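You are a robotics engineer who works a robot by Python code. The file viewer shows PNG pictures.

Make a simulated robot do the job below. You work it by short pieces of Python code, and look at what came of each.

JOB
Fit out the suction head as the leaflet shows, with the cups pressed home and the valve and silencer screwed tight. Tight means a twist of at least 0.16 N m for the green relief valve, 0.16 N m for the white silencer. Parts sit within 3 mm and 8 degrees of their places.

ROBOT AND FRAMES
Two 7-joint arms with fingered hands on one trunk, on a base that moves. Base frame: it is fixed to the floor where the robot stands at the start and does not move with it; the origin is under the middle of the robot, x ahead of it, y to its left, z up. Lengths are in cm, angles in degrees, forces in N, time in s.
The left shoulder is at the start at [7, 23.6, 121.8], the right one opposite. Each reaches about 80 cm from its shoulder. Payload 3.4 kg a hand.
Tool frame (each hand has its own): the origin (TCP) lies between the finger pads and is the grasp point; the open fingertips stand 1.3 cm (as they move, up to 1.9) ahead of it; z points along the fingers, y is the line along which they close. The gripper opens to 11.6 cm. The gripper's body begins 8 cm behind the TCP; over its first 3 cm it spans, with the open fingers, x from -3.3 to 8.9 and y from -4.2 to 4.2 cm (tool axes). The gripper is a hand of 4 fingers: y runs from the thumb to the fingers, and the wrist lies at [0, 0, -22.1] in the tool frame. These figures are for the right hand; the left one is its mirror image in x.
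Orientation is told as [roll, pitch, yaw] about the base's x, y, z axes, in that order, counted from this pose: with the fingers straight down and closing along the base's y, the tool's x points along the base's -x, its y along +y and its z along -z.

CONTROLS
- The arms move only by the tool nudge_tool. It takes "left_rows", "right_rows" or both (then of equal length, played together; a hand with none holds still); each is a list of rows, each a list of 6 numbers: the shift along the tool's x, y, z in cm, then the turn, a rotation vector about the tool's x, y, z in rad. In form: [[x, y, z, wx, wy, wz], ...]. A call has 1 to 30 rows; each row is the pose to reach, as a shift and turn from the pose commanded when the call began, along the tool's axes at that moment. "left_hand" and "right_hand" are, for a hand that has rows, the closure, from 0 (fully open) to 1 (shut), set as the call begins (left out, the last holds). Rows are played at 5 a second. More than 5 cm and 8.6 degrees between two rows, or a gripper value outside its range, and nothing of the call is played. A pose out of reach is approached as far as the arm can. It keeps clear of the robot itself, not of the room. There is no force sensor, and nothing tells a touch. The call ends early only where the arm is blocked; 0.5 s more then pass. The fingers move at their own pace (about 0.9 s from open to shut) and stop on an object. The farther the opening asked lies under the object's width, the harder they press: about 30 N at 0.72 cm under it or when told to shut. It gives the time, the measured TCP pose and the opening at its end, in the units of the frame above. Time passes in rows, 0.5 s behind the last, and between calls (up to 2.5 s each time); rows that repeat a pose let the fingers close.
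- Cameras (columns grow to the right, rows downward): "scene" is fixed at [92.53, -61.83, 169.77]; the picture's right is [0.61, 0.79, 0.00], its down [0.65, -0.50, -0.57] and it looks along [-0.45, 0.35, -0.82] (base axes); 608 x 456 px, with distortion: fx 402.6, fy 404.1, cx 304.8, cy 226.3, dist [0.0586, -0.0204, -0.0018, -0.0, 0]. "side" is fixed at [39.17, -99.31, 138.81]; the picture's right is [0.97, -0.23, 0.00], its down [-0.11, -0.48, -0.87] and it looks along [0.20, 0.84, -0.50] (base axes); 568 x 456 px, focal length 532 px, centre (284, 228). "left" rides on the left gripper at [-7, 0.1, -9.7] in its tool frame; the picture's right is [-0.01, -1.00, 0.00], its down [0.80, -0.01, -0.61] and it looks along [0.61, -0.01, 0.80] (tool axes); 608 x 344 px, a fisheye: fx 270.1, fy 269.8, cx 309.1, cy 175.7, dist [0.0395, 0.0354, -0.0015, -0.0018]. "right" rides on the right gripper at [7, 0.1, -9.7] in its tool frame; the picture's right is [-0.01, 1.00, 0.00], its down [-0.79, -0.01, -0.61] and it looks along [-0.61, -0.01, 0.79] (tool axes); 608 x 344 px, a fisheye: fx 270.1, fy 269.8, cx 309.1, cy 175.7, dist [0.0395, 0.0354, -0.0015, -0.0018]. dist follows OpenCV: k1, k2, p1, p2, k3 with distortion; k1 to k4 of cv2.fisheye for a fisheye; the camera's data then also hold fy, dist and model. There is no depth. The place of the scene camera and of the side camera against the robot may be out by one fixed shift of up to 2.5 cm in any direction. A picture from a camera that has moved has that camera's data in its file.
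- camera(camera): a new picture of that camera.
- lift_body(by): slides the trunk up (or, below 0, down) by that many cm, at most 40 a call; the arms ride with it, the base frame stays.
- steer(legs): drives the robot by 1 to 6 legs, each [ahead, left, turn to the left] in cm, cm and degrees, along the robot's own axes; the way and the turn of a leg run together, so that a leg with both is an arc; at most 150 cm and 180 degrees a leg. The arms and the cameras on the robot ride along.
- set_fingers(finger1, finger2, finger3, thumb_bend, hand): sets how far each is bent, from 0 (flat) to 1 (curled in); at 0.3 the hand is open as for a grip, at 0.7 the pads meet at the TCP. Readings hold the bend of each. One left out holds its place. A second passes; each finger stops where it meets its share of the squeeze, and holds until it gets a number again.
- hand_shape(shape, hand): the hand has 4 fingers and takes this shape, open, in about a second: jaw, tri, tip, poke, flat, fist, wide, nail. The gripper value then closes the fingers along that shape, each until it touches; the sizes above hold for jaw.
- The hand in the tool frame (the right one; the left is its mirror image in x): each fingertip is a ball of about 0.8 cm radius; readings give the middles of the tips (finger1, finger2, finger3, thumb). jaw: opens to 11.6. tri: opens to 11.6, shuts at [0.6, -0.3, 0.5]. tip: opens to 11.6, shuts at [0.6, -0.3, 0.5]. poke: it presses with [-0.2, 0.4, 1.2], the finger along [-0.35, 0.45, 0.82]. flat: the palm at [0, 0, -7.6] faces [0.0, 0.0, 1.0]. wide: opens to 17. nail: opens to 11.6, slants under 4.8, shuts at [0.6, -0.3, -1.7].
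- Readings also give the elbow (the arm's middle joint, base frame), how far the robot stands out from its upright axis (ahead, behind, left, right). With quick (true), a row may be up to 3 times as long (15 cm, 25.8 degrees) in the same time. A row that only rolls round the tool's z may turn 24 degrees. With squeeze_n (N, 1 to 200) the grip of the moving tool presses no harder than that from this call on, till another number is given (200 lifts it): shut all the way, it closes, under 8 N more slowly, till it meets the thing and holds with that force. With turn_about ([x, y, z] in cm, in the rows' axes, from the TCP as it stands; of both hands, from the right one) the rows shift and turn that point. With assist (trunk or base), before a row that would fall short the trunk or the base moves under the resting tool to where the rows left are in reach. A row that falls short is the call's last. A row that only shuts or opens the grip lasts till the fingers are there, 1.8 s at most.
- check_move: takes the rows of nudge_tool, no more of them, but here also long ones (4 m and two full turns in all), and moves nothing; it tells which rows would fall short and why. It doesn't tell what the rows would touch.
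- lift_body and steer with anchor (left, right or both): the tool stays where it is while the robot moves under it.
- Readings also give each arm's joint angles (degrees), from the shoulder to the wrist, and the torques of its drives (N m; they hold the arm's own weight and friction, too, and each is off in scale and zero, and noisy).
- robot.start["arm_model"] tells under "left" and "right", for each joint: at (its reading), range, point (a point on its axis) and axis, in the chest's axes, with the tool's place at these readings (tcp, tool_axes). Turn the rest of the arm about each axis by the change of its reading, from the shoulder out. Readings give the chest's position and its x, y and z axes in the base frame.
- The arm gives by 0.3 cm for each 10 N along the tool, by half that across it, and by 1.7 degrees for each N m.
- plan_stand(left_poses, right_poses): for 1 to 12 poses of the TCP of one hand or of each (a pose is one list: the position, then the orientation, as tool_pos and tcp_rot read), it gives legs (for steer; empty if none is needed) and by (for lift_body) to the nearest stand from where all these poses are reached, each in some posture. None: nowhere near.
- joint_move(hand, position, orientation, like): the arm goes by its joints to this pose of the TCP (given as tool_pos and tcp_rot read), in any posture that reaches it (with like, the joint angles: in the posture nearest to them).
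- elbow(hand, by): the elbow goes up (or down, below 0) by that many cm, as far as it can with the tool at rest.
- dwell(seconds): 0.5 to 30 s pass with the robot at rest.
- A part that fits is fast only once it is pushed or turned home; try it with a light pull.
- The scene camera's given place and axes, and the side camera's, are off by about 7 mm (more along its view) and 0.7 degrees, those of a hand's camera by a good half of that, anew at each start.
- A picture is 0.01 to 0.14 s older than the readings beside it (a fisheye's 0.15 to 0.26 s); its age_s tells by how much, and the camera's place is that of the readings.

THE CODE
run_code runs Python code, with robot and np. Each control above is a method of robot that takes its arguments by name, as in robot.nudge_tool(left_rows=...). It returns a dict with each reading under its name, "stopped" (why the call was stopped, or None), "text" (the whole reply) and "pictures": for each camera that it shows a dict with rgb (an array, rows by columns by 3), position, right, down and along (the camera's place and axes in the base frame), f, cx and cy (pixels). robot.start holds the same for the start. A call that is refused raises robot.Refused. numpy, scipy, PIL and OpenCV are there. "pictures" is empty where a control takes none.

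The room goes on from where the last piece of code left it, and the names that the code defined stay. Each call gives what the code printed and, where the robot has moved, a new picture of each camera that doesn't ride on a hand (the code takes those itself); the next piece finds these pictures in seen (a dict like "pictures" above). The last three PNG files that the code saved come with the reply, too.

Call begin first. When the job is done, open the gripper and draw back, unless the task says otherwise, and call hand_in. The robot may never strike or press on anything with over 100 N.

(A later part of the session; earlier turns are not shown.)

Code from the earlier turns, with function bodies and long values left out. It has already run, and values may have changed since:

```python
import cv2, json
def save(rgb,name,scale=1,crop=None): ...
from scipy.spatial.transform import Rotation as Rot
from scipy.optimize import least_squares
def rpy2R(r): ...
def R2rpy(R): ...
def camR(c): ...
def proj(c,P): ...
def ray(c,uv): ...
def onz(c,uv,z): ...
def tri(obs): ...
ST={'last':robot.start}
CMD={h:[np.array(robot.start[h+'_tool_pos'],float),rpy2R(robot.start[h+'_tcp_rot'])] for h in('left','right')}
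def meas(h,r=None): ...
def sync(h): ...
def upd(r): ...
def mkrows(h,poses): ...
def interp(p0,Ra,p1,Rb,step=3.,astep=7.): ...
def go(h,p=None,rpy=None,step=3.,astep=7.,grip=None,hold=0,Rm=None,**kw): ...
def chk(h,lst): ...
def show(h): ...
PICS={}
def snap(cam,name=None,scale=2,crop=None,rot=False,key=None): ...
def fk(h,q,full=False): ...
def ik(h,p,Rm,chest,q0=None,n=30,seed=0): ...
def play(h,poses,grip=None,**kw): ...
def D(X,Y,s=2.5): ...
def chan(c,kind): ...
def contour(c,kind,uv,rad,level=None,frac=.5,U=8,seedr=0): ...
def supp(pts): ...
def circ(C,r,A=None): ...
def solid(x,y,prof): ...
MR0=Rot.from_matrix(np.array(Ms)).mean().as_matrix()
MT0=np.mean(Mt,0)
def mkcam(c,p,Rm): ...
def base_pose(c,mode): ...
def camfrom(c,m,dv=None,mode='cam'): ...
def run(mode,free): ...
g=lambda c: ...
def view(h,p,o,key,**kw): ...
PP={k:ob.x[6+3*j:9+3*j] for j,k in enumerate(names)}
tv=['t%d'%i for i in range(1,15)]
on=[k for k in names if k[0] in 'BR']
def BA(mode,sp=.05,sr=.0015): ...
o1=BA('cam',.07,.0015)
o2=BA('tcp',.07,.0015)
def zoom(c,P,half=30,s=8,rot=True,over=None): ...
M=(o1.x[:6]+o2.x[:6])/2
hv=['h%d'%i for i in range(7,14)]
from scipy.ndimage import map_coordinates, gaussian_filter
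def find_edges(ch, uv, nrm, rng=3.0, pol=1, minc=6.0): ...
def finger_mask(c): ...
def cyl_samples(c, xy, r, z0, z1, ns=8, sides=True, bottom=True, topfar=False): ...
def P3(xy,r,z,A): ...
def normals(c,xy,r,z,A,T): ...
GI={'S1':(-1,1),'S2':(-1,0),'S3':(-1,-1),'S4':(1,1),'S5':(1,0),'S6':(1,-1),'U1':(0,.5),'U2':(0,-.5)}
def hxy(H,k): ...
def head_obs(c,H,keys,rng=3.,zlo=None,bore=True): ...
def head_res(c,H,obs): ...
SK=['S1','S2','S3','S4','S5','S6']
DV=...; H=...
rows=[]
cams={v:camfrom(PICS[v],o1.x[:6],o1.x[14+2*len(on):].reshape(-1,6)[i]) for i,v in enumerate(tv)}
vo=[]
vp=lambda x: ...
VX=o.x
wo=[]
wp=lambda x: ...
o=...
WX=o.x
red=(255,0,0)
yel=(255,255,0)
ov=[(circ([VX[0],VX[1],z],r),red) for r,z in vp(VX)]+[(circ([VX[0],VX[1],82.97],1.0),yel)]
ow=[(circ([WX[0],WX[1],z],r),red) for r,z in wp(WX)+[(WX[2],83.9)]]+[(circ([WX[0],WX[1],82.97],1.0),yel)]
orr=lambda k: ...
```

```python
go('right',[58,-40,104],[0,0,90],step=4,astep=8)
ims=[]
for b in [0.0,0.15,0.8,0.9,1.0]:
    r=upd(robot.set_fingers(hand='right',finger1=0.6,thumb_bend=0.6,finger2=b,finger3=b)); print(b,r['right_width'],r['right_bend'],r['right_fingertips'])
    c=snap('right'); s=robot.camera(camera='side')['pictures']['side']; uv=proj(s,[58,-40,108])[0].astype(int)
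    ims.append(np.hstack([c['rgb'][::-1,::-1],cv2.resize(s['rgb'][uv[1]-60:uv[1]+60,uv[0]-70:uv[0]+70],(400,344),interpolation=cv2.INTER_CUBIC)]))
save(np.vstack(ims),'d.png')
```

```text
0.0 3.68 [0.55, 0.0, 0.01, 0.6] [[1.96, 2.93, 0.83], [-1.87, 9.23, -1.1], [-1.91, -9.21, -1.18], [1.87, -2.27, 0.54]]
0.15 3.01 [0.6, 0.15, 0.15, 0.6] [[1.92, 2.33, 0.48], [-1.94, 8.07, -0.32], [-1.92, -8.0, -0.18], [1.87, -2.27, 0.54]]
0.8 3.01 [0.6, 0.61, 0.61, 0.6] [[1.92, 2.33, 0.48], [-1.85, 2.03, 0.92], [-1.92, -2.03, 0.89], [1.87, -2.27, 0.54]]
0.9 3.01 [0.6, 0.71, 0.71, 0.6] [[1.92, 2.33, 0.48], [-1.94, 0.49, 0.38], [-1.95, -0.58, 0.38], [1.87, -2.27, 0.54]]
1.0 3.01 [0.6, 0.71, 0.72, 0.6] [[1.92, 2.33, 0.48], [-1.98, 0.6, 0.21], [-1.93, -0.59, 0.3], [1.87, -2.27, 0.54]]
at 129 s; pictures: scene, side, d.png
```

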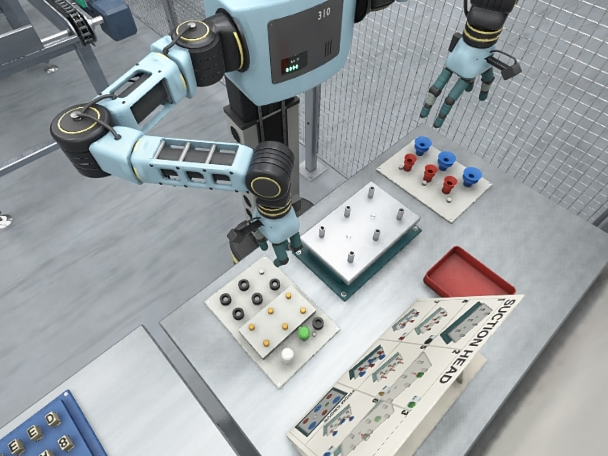

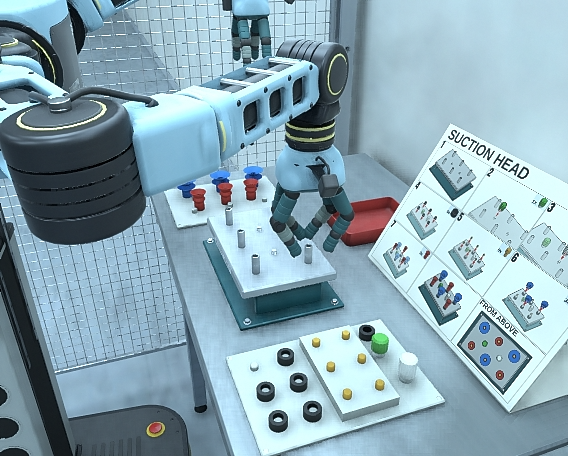

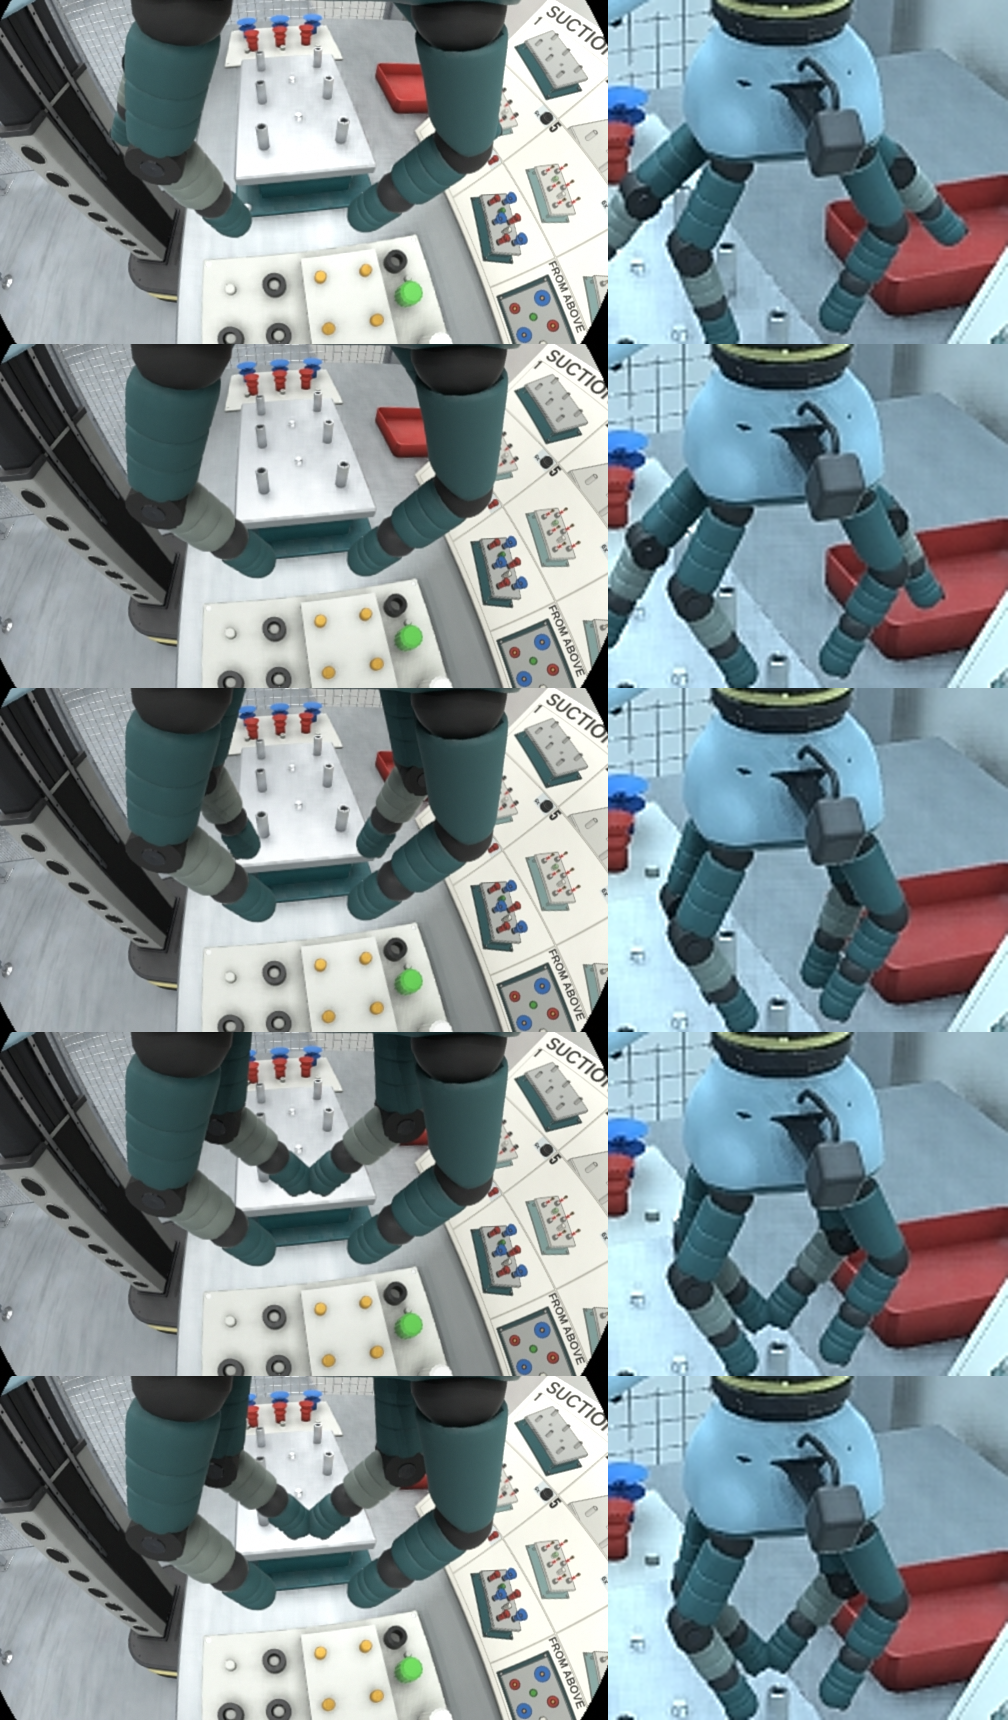

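```python
ims=[]
def sf(h='right',**k):
    r=upd(robot.set_fingers(hand=h,**k)); print(k,r[h+'_width'],r[h+'_bend'],r[h+'_fingertips']); return r
def both():
    c=snap('right'); s=robot.camera(camera='side')['pictures']['side']; uv=proj(s,CMD['right'][0]+[0,0,4])[0].astype(int)
    return np.hstack([c['rgb'][::-1,::-1],cv2.resize(s['rgb'][uv[1]-60:uv[1]+60,uv[0]-70:uv[0]+70],(400,344),interpolation=cv2.INTER_CUBIC)])
sf(finger2=0.4,finger3=0.4)
sf(finger2=1.0); upd(robot.dwell(seconds=1)); print(ST['last']['right_fingertips']); ims.append(both())
sf(finger3=0.8); upd(robot.dwell(seconds=1)); print(ST['last']['right_fingertips'],ST['last']['right_bend']); ims.append(both())
sf(finger3=1.0); upd(robot.dwell(seconds=1)); print(ST['last']['right_fingertips'],ST['last']['right_bend']); ims.append(both())
save(np.vstack(ims),'d.png',1.4)
```

```text
{'finger2': 0.4, 'finger3': 0.4} 3.01 [0.6, 0.42, 0.42, 0.6] [[1.92, 2.33, 0.48], [-1.9, 4.83, 0.49], [-1.88, -4.9, 0.44], [1.87, -2.27, 0.54]]
{'finger2': 1.0} 3.01 [0.6, 0.81, 0.4, 0.6] [[1.92, 2.33, 0.48], [-1.91, -0.67, -1.05], [-1.85, -5.05, 0.42], [1.87, -2.27, 0.54]]
[[1.92, 2.33, 0.48], [-1.85, -2.24, -3.46], [-1.85, -5.05, 0.42], [1.87, -2.27, 0.54]]
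{'finger3': 0.8} 3.01 [0.6, 1.0, 0.76, 0.6] [[1.92, 2.33, 0.48], [-1.83, -2.06, -4.23], [-2.0, 0.17, -0.45], [1.87, -2.27, 0.54]]
[[1.92, 2.33, 0.48], [-1.86, -1.99, -4.31], [-1.92, 0.29, -0.49], [1.87, -2.27, 0.54]] [0.6, 1.0, 0.77, 0.6]
{'finger3': 1.0} 3.01 [0.6, 1.0, 0.86, 0.6] [[1.92, 2.33, 0.48], [-1.97, -1.84, -4.43], [-1.86, 1.34, -1.94], [1.87, -2.27, 0.54]]
[[1.92, 2.33, 0.48], [-1.97, -1.84, -4.43], [-1.91, 1.28, -1.99], [1.87, -2.27, 0.54]] [0.6, 1.0, 0.87, 0.6]
at 138 s; pictures: scene, side, d.png
```

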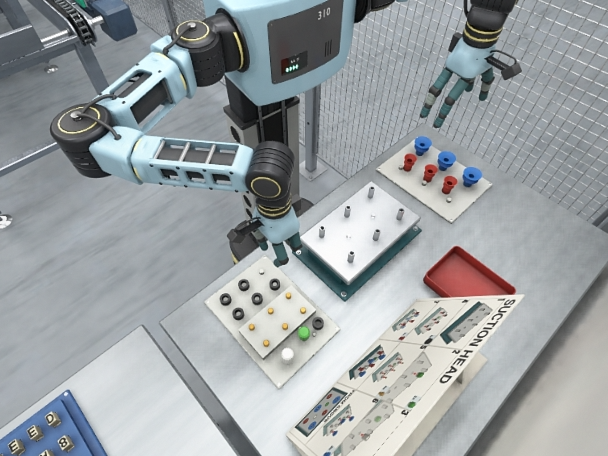

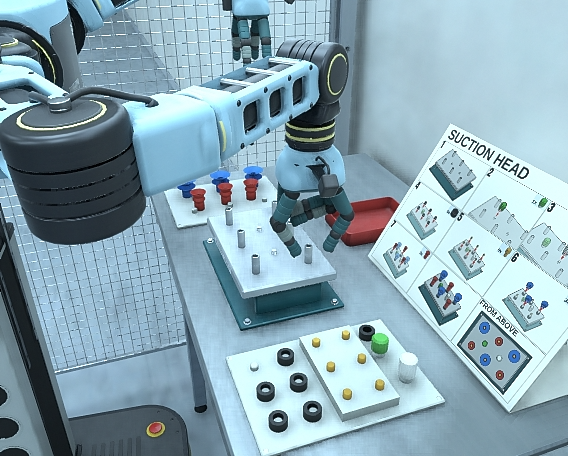

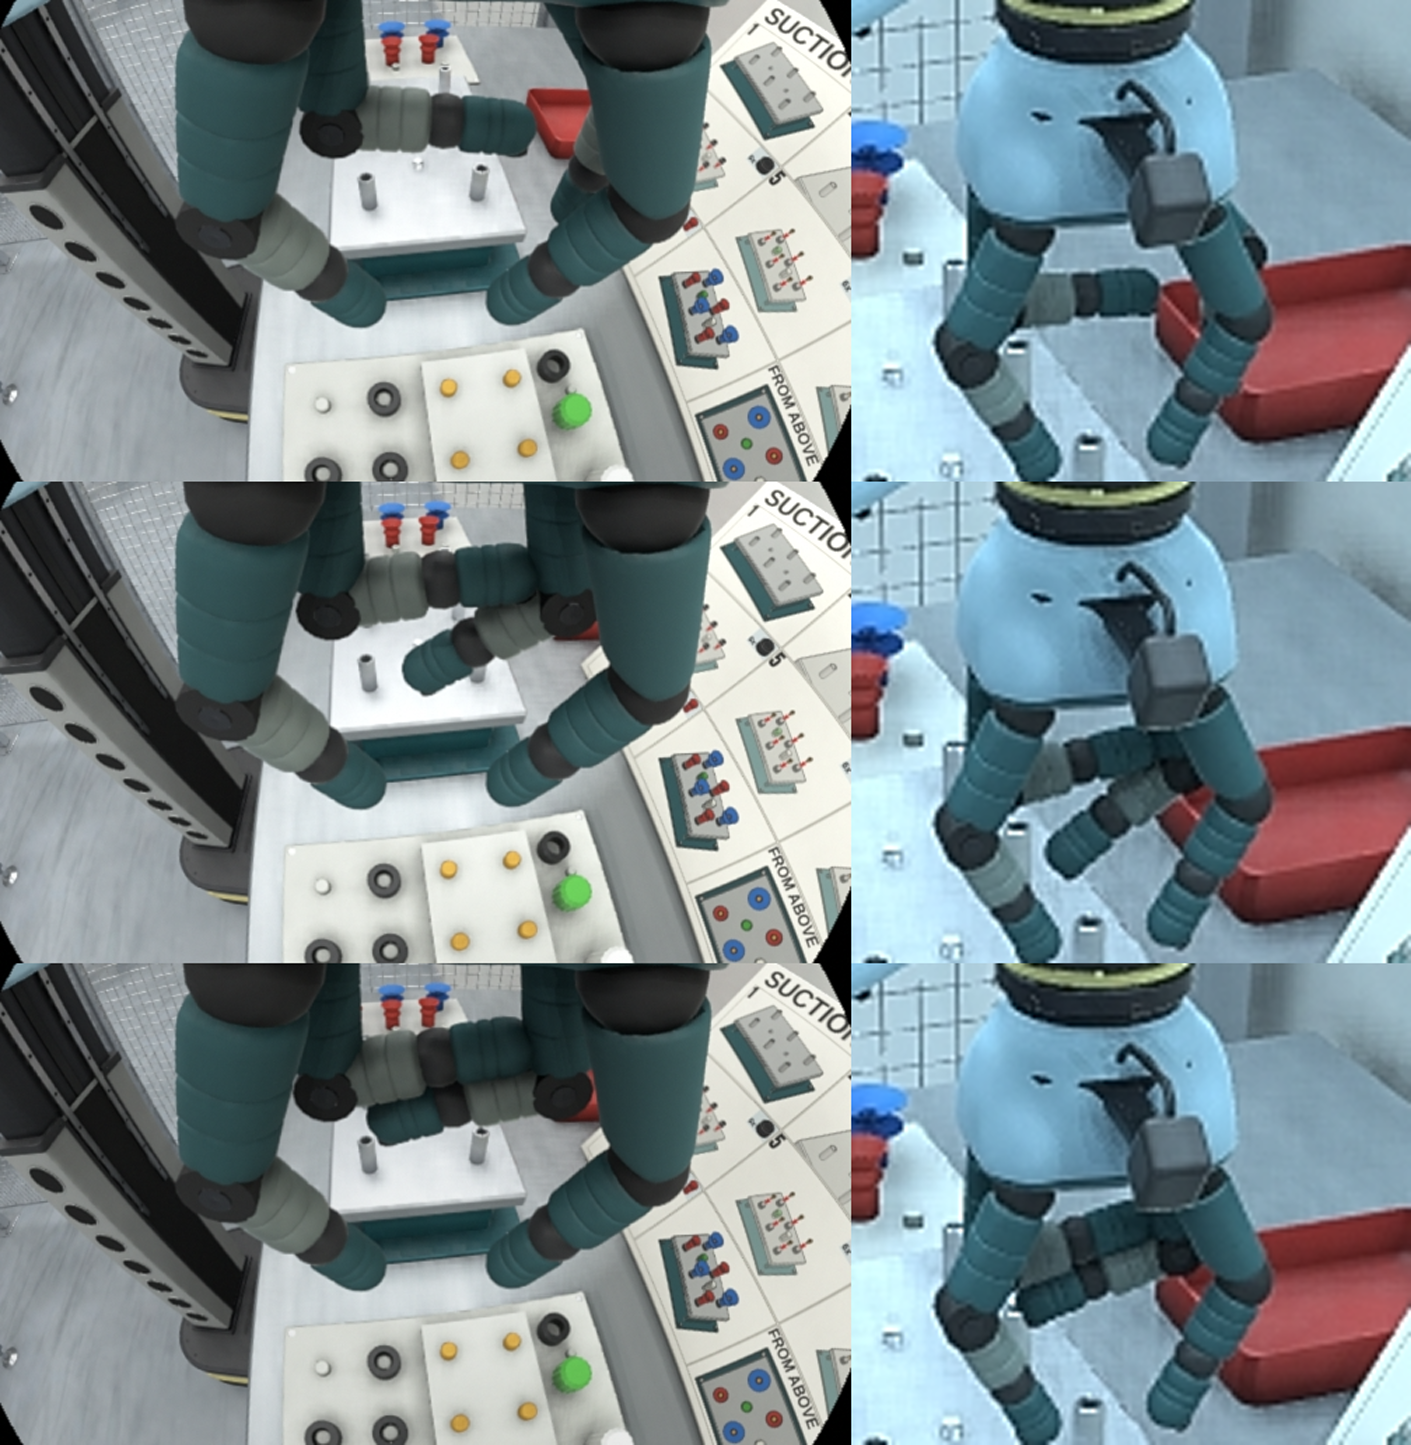

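```python
TY={'B':dict(ch='yellow',pol=-1,mc=15,g=np.array([.58,.56,85.63,.58,84.75])),
    'R':dict(ch='light',pol=1,mc=20,g=np.array([1.3,1.28,84.33,1.28,83.0])),
    'V':dict(ch='green',pol=-1,mc=10,g=np.array([1.27,1.1,86.42,1.25,84.32]))}
FE={k:dict(ty=k[0],xy=PP[k][:2].copy(),dz=0.) for k in on}; FE['V']=dict(ty='V',xy=VX[:2].copy(),dz=0.)
def fpts(g,xy,dz,A,F,T):
    r=np.where(T==0,g[0],np.where(F>.5,g[1],g[3])); return P3(xy,r,g[4]+F*(g[2]-g[4])+dz,A),r
def feat_obs(c,f,rng=2.5,fm=None,chs=None,g=None):
    t=TY[f['ty']]; g=t['g'] if g is None else g
    A,F,T=cyl_samples(c,f['xy'],g[0],0,0,ns=4,bottom=f.get('bottom',True),topfar=f.get('top',True))
    F=np.where(T==0,.1+.8*F,F); X,r=fpts(g,f['xy'],f['dz'],A,F,T)
    if ((X-c['position'])@c['along']).min()<1: return None
    u,n=normals(c,f['xy'],r,X[:,2],A,T)
    ch=chs[t['ch']] if chs else chan(c,t['ch']); q,ok,m=find_edges(ch,u,n,rng,t['pol'],t['mc'])
    if fm is not None:
        ui=np.clip(np.int32(q),0,[607,343]); ok&=fm[ui[:,1],ui[:,0]]==0
    if ok.sum()<max(8,.35*len(ok)): return None
    return (A[ok],F[ok],T[ok],q[ok],n[ok])
def feat_res(c,f,o,g=None,xy=None):
    X,_=fpts(TY[f['ty']]['g'] if g is None else g,f['xy'] if xy is None else xy,f['dz'],*o[:3]); return ((proj(c,X)-o[3])*o[4]).sum(1)
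for it in range(2):
    ob_={k:[(v,feat_obs(cams[v],f,2,finger_mask(cams[v]))) for v in tv] for k,f in FE.items()}
    for ty in 'BRV':
        ks=[k for k in FE if FE[k]['ty']==ty]; g0=TY[ty]['g']
        def res(x): return np.concatenate([feat_res(cams[v],FE[k],o,x[:5],x[5+2*j:7+2*j])/.3 for j,k in enumerate(ks) for v,o in ob_[k] if o is not None])
        o=least_squares(res,np.r_[g0,np.ravel([FE[k]['xy'] for k in ks])],loss='soft_l1'); TY[ty]['g']=o.x[:5]
        for j,k in enumerate(ks): FE[k]['xy']=o.x[5+2*j:7+2*j]
        print(ty,o.x.round(3).tolist(),np.median(np.abs(o.fun))*.3)
sf(finger2=0.97,finger3=0.84)
def toolcam(c,h='right'):
    return mkcam(c,MT0+M[:3],Rot.from_rotvec(M[3:6]).as_matrix()@MR0)
def ball(tc,C,r=.8):
    d=np.array(C)-tc['position']; d/=np.linalg.norm(d); e1=np.cross(d,[0,1,0.]); e1/=np.linalg.norm(e1); return circ(C,r,np.stack([e1,np.cross(d,e1),d],1))
ims=[]
for b in [0.55,0.62,0.68]:
    sf(finger1=b,thumb_bend=b); upd(robot.dwell(seconds=.6)); c=snap('right'); tc=toolcam(c); t=np.array(ST['last']['right_fingertips'])
    ims.append(zoom(tc,[1.9,0,.5],100,5,over=[(ball(tc,t[0]),red),(ball(tc,t[3]),red),(circ([1.9,0,.5],.05),yel)])[300:650])
save(np.vstack(ims),'d.png')
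```

```text
B [0.593, 0.581, 85.555, 0.584, 84.687, 59.814, -39.626, 60.417, -45.084, 61.021, -50.532, 64.774, -39.078, 65.372, -44.536, 65.976, -49.986] 0.09617732495345098
R [1.282, 1.294, 84.335, 1.278, 83.044, 54.857, -40.17, 55.461, -45.628, 55.956, -51.119, 50.506, -46.234, 51.104, -51.636, 68.854, -37.851] 0.09054788962862265
V [1.238, 1.182, 86.206, 1.225, 84.168, 69.188, -42.146] 0.15725994842796606
B [0.593, 0.582, 85.552, 0.585, 84.688, 59.814, -39.627, 60.417, -45.085, 61.021, -50.532, 64.775, -39.077, 65.372, -44.537, 65.976, -49.986] 0.11772951723212935
R [1.283, 1.294, 84.336, 1.279, 83.047, 54.857, -40.17, 55.462, -45.628, 55.956, -51.119, 50.506, -46.234, 51.103, -51.636, 68.854, -37.849] 0.11556931428009397
V [1.237, 1.213, 86.174, 1.22, 84.16, 69.184, -42.149] 0.14875602908000893
{'finger2': 0.97, 'finger3': 0.84} 3.01 [0.6, 1.0, 0.81, 0.6] [[1.92, 2.33, 0.48], [-1.93, -1.85, -4.3], [-1.93, 0.76, -1.12], [1.87, -2.27, 0.54]]
{'finger1': 0.55, 'thumb_bend': 0.55} 4.37 [0.55, 1.0, 0.81, 0.55] [[1.91, 2.91, 0.49], [-1.93, -1.85, -4.3], [-1.93, 0.76, -1.12], [1.91, -2.88, 0.52]]
{'finger1': 0.62, 'thumb_bend': 0.62} 2.45 [0.62, 1.0, 0.81, 0.62] [[1.94, 2.0, 0.55], [-1.93, -1.85, -4.3], [-1.93, 0.76, -1.12], [1.92, -2.03, 0.5]]
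{'finger1': 0.68, 'thumb_bend': 0.68} 0.73 [0.68, 1.0, 0.81, 0.68] [[1.87, 1.05, 0.46], [-1.93, -1.85, -4.3], [-1.93, 0.76, -1.12], [1.86, -1.1, 0.41]]
at 143 s; pictures: scene, side, d.png
```

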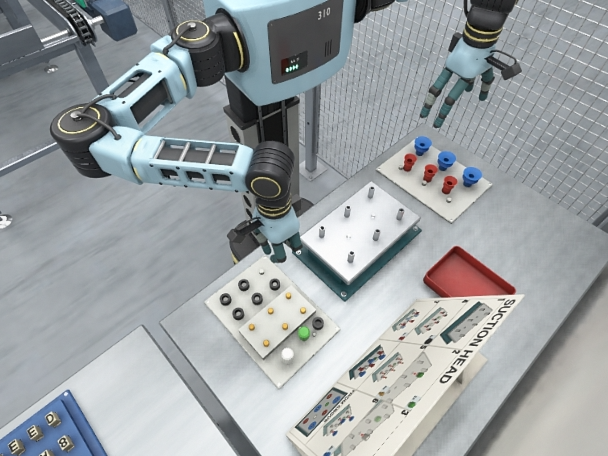

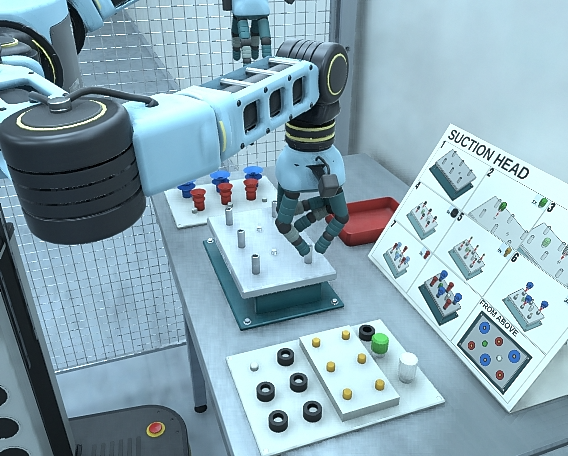

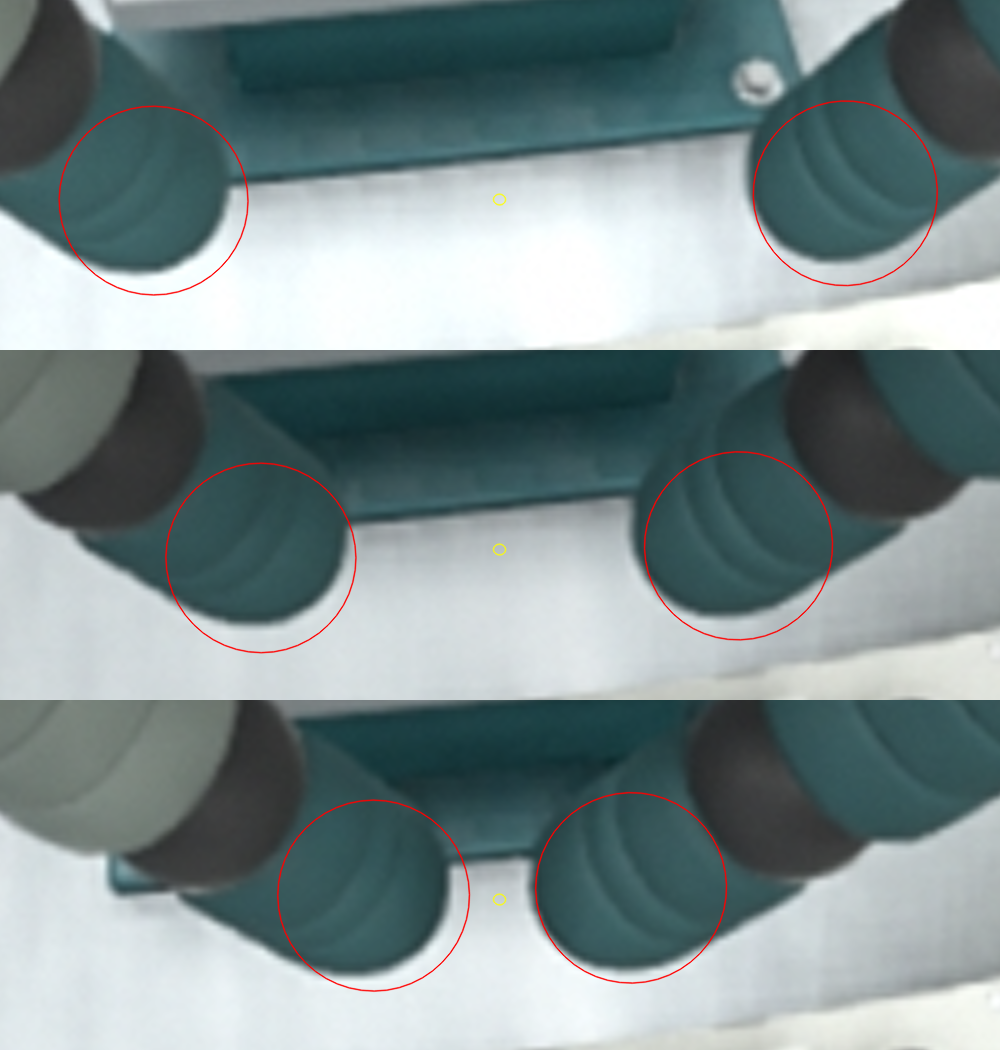

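```python
sf(finger3=0.4); sf(finger2=0.4); upd(robot.hand_shape(shape='jaw',hand='right'))
go('right',[58,-45,94],[0,0,0],step=4,astep=8)
FP=[]
for g in [0,.15,.3,.45,.6,.7,.8,.9]:
    go('right',grip=g,hold=4); c=snap('right'); FP.append(c)
ims=[]
for c in [FP[0],FP[3],FP[6]]:
    tc=toolcam(c); t=np.array(c['tips'])
    im=zoom(tc,[0,0,0],190,4,over=[(ball(tc,x),red) for x in t]); ims.append(im[600:1100])
save(np.vstack(ims),'d.png')
```

```text
{'finger3': 0.4} 0.73 [0.68, 0.97, 0.42, 0.68] [[1.87, 1.05, 0.46], [-1.88, -2.15, -3.62], [-1.9, -4.7, 0.51], [1.86, -1.1, 0.41]]
{'finger2': 0.4} 0.73 [0.68, 0.65, 0.4, 0.68] [[1.87, 1.05, 0.46], [-1.84, 1.8, -0.28], [-1.92, -5.11, 0.52], [1.86, -1.1, 0.41]]
at 165 s; pictures: scene, side, d.png
```

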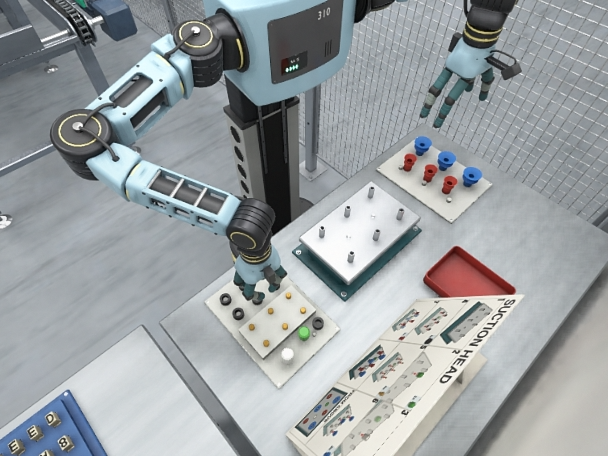

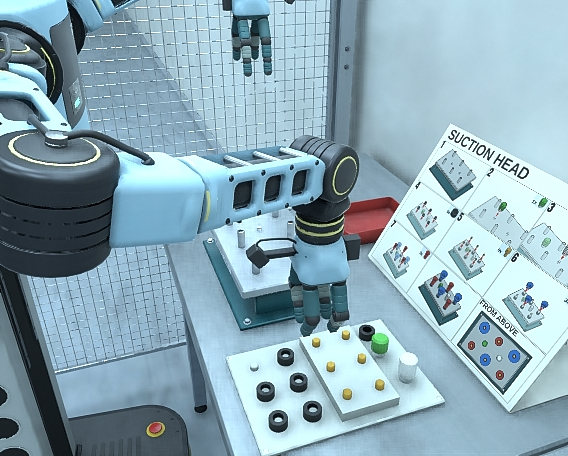

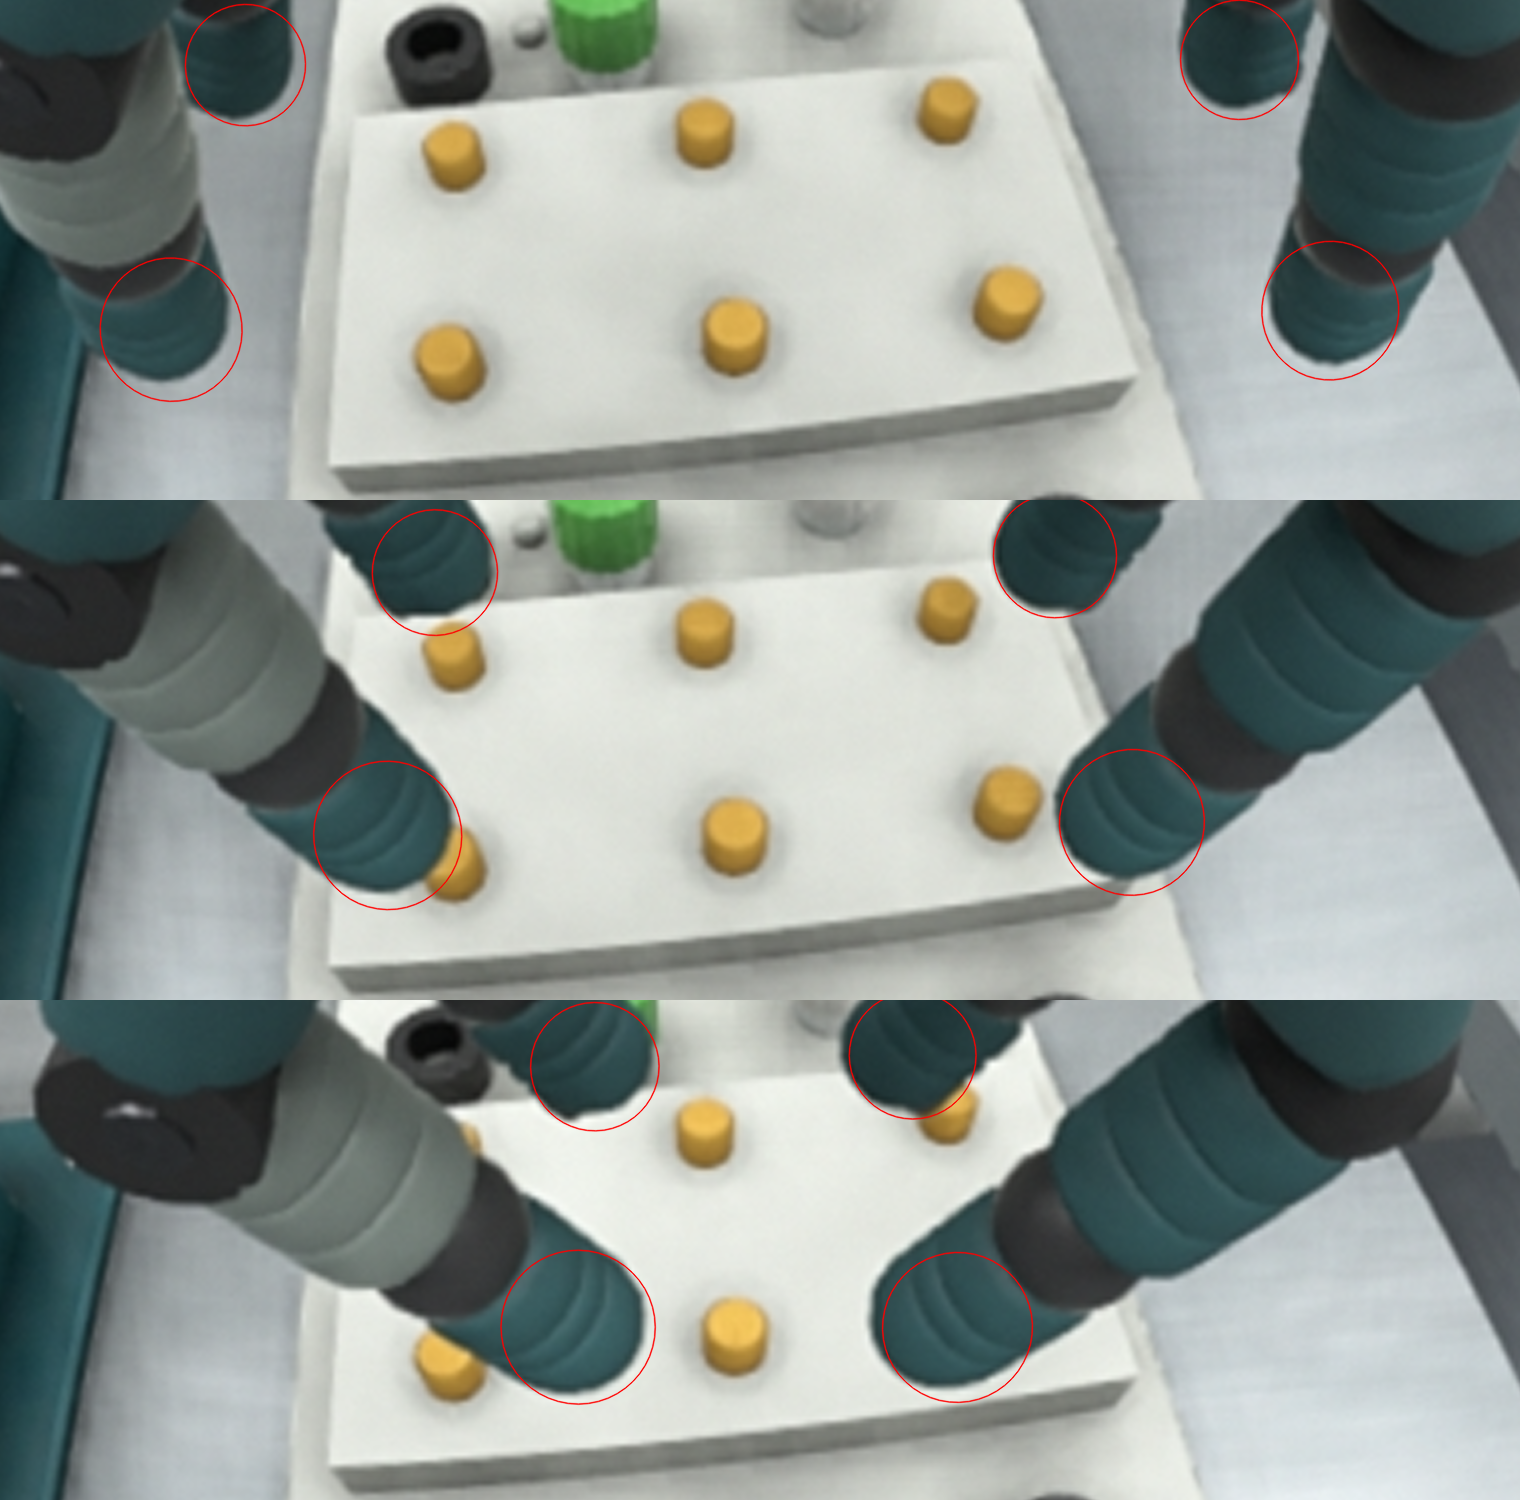

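```python
def tcam(c,m): return mkcam(c,MT0+m[:3],Rot.from_rotvec(m[3:6]).as_matrix()@MR0)
TO=[]
for c in FP:
    tc=tcam(c,M); t=np.array(c['tips']); t[:,0]=[1.9,-1.9,-1.9,1.9]; w=np.abs(t[:,1]).mean(); t[:,1]=np.sign(t[:,1])*w; t[:,2]=t[:,2].mean()
    ch=chan(c,'light')
    for j,C in enumerate(t):
        X=ball(tc,C); u=proj(tc,X); uc=proj(tc,C)[0]; n=u-uc; n/=np.linalg.norm(n,axis=1)[:,None]
        s=np.sign(C[1]); ax=np.array([0,-s*max(0,(6.3-w))/5.5*.9,1.]); a2=proj(tc,C+.1*ax)[0]-uc; a2/=np.linalg.norm(a2)
        inner=np.array([-s,0.])
        sel=(n@(a2+0.8*inner)/np.linalg.norm(a2+.8*inner))>0.35
        q,ok,m=find_edges(ch,u[sel],n[sel],7,1,25)
        if ok.sum()>5: TO.append((c,C,q[ok],j))
def res(x,mode):
    out=[]
    for c,C,q,j in TO:
        m=M.copy()
        if mode==0: m[:3]+=x[:3]
        else: m+=x[[0,1,2,4,5,6]]
        tc=tcam(c,m); d=C-tc['position']
        out.append([np.linalg.norm(np.cross(ray(tc,p),d))-x[3] for p in q])
    return np.concatenate(out)/.02
for mode in(0,1):
    o=least_squares(res,[0,0,0,.8]+[0,0,0]*mode,args=(mode,),loss='soft_l1'); print(o.x[:4],np.degrees(o.x[4:]),np.median(np.abs(o.fun))*.02)
print(M[:3]+MT0,np.degrees(M[3:]))
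```

```text
[ 0.07 -0.07  0.12  0.78] [] 0.026952230299781388
[ 0.28 -0.05  0.37  0.79] [ 0.07 -1.43  0.09] 0.016915203688572467
[ 7.04  0.61 -9.62] [-0.34 -0.51 -0.14]
at 165 s; pictures: none, as the robot has not moved
```

```python
PN={'right':np.array([1.85,0.07,0.40])}
MM={'right':(M,MT0,MR0)}
HEAD=dict(keys=list(SK),zlo={},bore={})
def head_obs2(c,rng,fm,ch):
    out=[]
    for k in HEAD['keys']:
        xy=hxy(H,k); zlo=HEAD['zlo'].get(k)
        if (np.r_[xy,H[5]]-c['position'])@c['along']<2: continue
        A,F,T=cyl_samples(c,xy,H[7],H[6],H[5],bottom=zlo is None)
        if zlo is not None: f0=(zlo-H[6])/(H[5]-H[6]); F=f0+(1-f0)*F
        sets=[(A,F,T,7,5.)] if zlo is None else []
        if HEAD['bore'].get(k,True): sets.append((np.arange(16)*np.pi/8,np.ones(16),np.ones(16),8,15.))
        for A,F,T,ri,mc in sets:
            u,n=normals(c,xy,H[ri],H[6]+F*(H[5]-H[6]),A,T); q,ok,m=find_edges(ch,u,n,rng if ri==7 else min(rng,2.5),1,mc)
            ui=np.clip(np.int32(q),0,[607,343]); ok&=fm[ui[:,1],ui[:,0]]==0
            if ok.sum()>5: out.append((k,ri,A[ok],F[ok],q[ok],n[ok]))
    return out
def cam_h(h,c,dv):
    m,t0,r0_=MM[h]; Rt=camR(c); u,s,vt=np.linalg.svd(Rt); Rt=u@vt@r0_.T; p=c['position']-Rt@t0
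    p=(p+c['tcp'][0])/2+dv[:3]; Rt=Rot.from_rotvec(dv[3:]).as_matrix()@Rt
    d=mkcam(c,p+Rt@(t0+m[:3]),Rt@Rot.from_rotvec(m[3:6]).as_matrix()@r0_); d['tool']=(p,Rt); return d
def locate(h,c,skip=(),near=30,verbose=False,extra_mask=None):
    fm=finger_mask(c)
    if extra_mask is not None: fm=fm|extra_mask
    chs={k:chan(c,k) for k in('yellow','green','light','red','blue')}; dv=np.zeros(6)
    for rng in(3.5,2,1.5):
        cc=cam_h(h,c,dv)
        fo=[(k,f,feat_obs(cc,f,rng,fm,chs)) for k,f in FE.items() if k not in skip and np.linalg.norm(f['xy']-cc['position'][:2])<near]; fo=[x for x in fo if x[2] is not None]
        ho=[o for o in head_obs2(cc,rng,fm,chs['light']) if np.linalg.norm(hxy(H,o[0])-cc['position'][:2])<near and o[0] not in skip]
        def res(x):
            k=cam_h(h,c,x); return np.concatenate([feat_res(k,f,o)/.3 for _,f,o in fo]+[head_res(k,H,ho)/.3,2*x/np.array([.07]*3+[.0015]*3)])
        o=least_squares(res,dv,loss='cauchy' if rng<3 else 'soft_l1',x_scale=[.1]*3+[.002]*3); dv=o.x
    cc=cam_h(h,c,dv); cc['dv']=dv; cc['used']=[k for k,_,_ in fo]+[o_[0] for o_ in ho]; cc['med']=np.median(np.abs(o.fun[:-6]))*.3 if len(o.fun)>6 else 9
    if verbose: print('  loc dv',dv[:3],np.degrees(dv[3:]),'med %.2f'%cc['med'],cc['used'])
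    return cc
def look(h,wait=.5,**k):
    if wait: upd(robot.dwell(seconds=wait))
    c=locate(h,snap(h),**k); ST['cam']=c; return c
def tp(c,pt): return c['tool'][0]+c['tool'][1]@pt
def go_pt(h,pt,W,rpy=None,Rm=None,**k):
    Rb=Rm if Rm is not None else (CMD[h][1] if rpy is None else rpy2R(rpy))
    return go(h,np.array(W,float)-Rb@pt,Rm=Rb,**k)
def servo(h,pt,W,tol=.03,n=4,ztol=.08,**k):
    for i in range(n+1):
        c=look(h,**k); e=np.array(W)-tp(c,pt); print('  servo err',e.round(3).tolist(),'med %.2f'%c['med'],len(c['used']))
        if (np.linalg.norm(e[:2])<tol and abs(e[2])<ztol) or i==n: return c
        if np.linalg.norm(e)>.8: raise RuntimeError('servo error too large')
        go(h,CMD[h][0]+e,hold=1)
def fing(h,b,wait=0):
    r=upd(robot.set_fingers(hand=h,finger1=float(b),thumb_bend=float(b)))
    if wait: r=upd(robot.dwell(seconds=wait))
    return r
def w2b(w): return float(np.interp(w,[-.7,0,.73,2.45,3.01,4.37,5.75,11.6],[.73,.705,.68,.62,.6,.55,.5,.3]))
def tuck(h):
    upd(robot.set_fingers(hand=h,finger2=.4,finger3=.4)); upd(robot.dwell(seconds=.5))
    upd(robot.set_fingers(hand=h,finger2=.97)); upd(robot.dwell(seconds=1.5))
    upd(robot.set_fingers(hand=h,finger3=.86)); upd(robot.dwell(seconds=1.)); print(ST['last'][h+'_fingertips'],ST['last'][h+'_bend'])
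tuck('right'); fing('right',w2b(4.0))
pn=PN['right']
go_pt('right',pn,[*FE['V']['xy'],94],[0,0,96],step=3,astep=8)
go_pt('right',pn,[*FE['V']['xy'],88.5],step=2,hold=2)
c=servo('right',pn,[*FE['V']['xy'],88.5],verbose=True); show('right')
save(c['rgb'][::-1,::-1],'r.png',2.5)
```

```text
[[1.92, 1.37, 0.46], [-1.85, -1.96, -4.29], [-1.94, 0.66, -1.13], [1.96, -1.27, 0.44]] [0.66, 1.0, 0.81, 0.66]
  loc dv [ 0.01  0.02 -0.01] [ 0.01 -0.06 -0.11] med 0.13 ['B1', 'B2', 'B5', 'R1', 'R2', 'R4', 'R6', 'V']
  servo err [-0.141, -0.045, -0.173] med 0.13 8
  loc dv [-0.05  0.03  0.05] [ 0.01  0.01 -0.08] med 0.14 ['B1', 'B2', 'B4', 'B5', 'R1', 'R2', 'R4', 'R6', 'V', 'S6']
  servo err [0.025, 0.033, -0.006] med 0.14 10
  loc dv [-0.06  0.04  0.05] [-0.    0.01 -0.06] med 0.14 ['B1', 'B2', 'B4', 'B5', 'R1', 'R2', 'R4', 'R6', 'V', 'S6']
  servo err [0.024, 0.023, -0.003] med 0.14 10
  loc dv [-0.06  0.01  0.04] [ 0.01 -0.02  0.01] med 0.16 ['B1', 'B2', 'B4', 'B5', 'R1', 'R2', 'R4', 'R6', 'V', 'S6']
  servo err [-0.074, -0.078, 0.087] med 0.16 10
  loc dv [ 0.02  0.05 -0.11] [ 0.01 -0.1  -0.01] med 0.13 ['B1', 'B2', 'B4', 'B5', 'R1', 'R2', 'R4', 'R5', 'R6', 'V', 'S6']
  servo err [0.085, 0.012, -0.047] med 0.13 11
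t 181.2 right pos [68.97, -40.35, 89.0] rot [-0.1, 0.2, 96.0] w 4.15 err [0.08 0.02 0.2 ] 
   q [74.4, 49.6, -91.5, 79.1, -98.0, 74.9, 24.6] tau [12.68, 0.39, 6.26, -0.28, 0.04, 0.07, 0.1] elb [42.47, -52.81, 119.48]
at 181 s; pictures: scene, side, r.png
```

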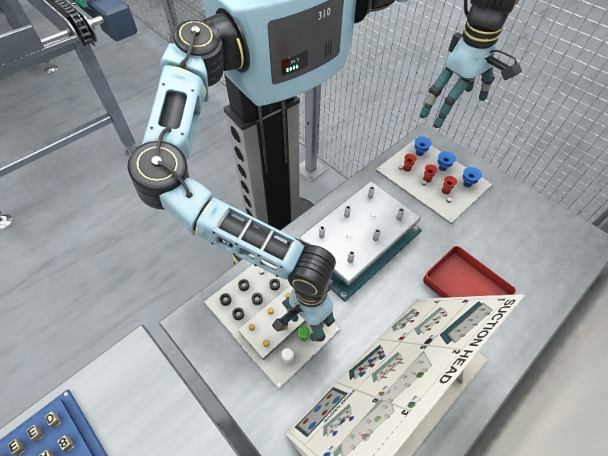

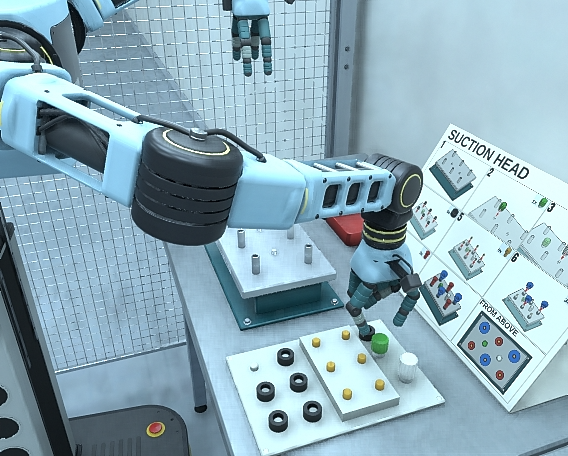

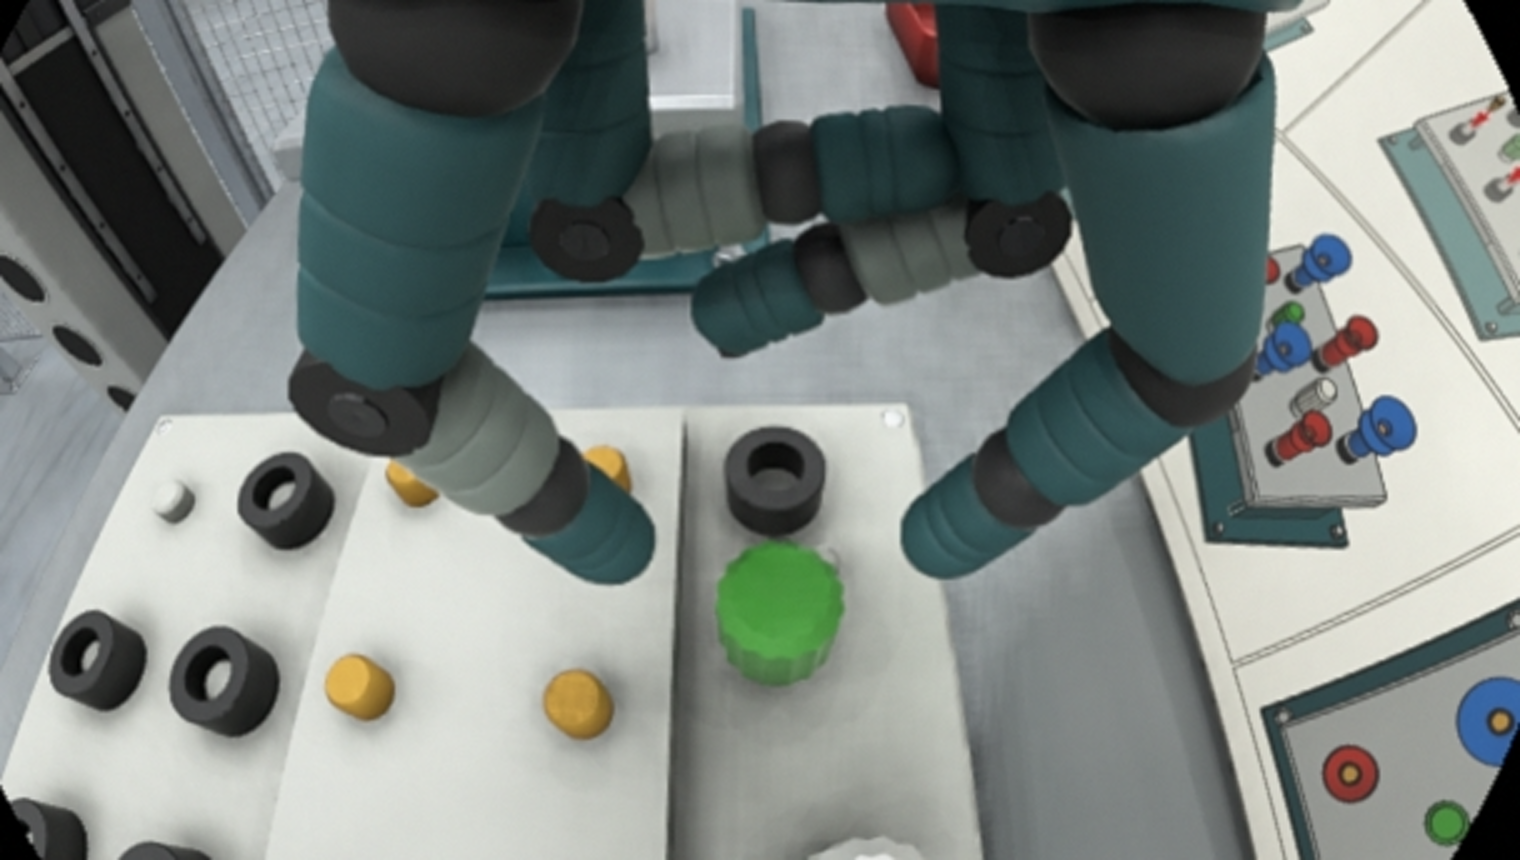

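```python
upd(robot.set_fingers(hand='right',finger3=.92))
W=np.r_[FE['V']['xy'],85.65]
go('right',CMD['right'][0]+W-tp(ST['cam'],pn),step=1,hold=1)
c=servo('right',pn,W,tol=.05,n=3); C0=c
r=fing('right',w2b(3.0)); c1=look('right')
r=fing('right',0.66,wait=.5); print(r['right_width'],r['right_bend'],r['right_fingertips']); c2=look('right',skip=['V']); show('right')
save(np.hstack([zoom(x,W,70,4) for x in(C0,c1,c2)]),'d.png')
```

```text
servo err [-0.05, 0.001, 0.02] med 0.25 8
  servo err [0.044, 0.009, -0.012] med 0.25 8
2.13 [0.55, 1.0, 0.86, 0.68] [[1.95, 2.88, 0.93], [-1.9, -1.85, -4.48], [-1.93, 1.23, -2.0], [1.96, -0.7, 0.24]]
t 188.5 right pos [68.92, -40.43, 86.25] rot [0.0, 0.2, 96.1] w 2.13 err [-0.01 -0.07  0.32] 
   q [71.7, 47.6, -92.2, 75.8, -98.9, 71.8, 23.7] tau [11.39, 0.68, 5.53, -0.05, 0.05, -0.21, 0.1] elb [42.07, -52.04, 118.13]
at 189 s; pictures: scene, side, d.png
```

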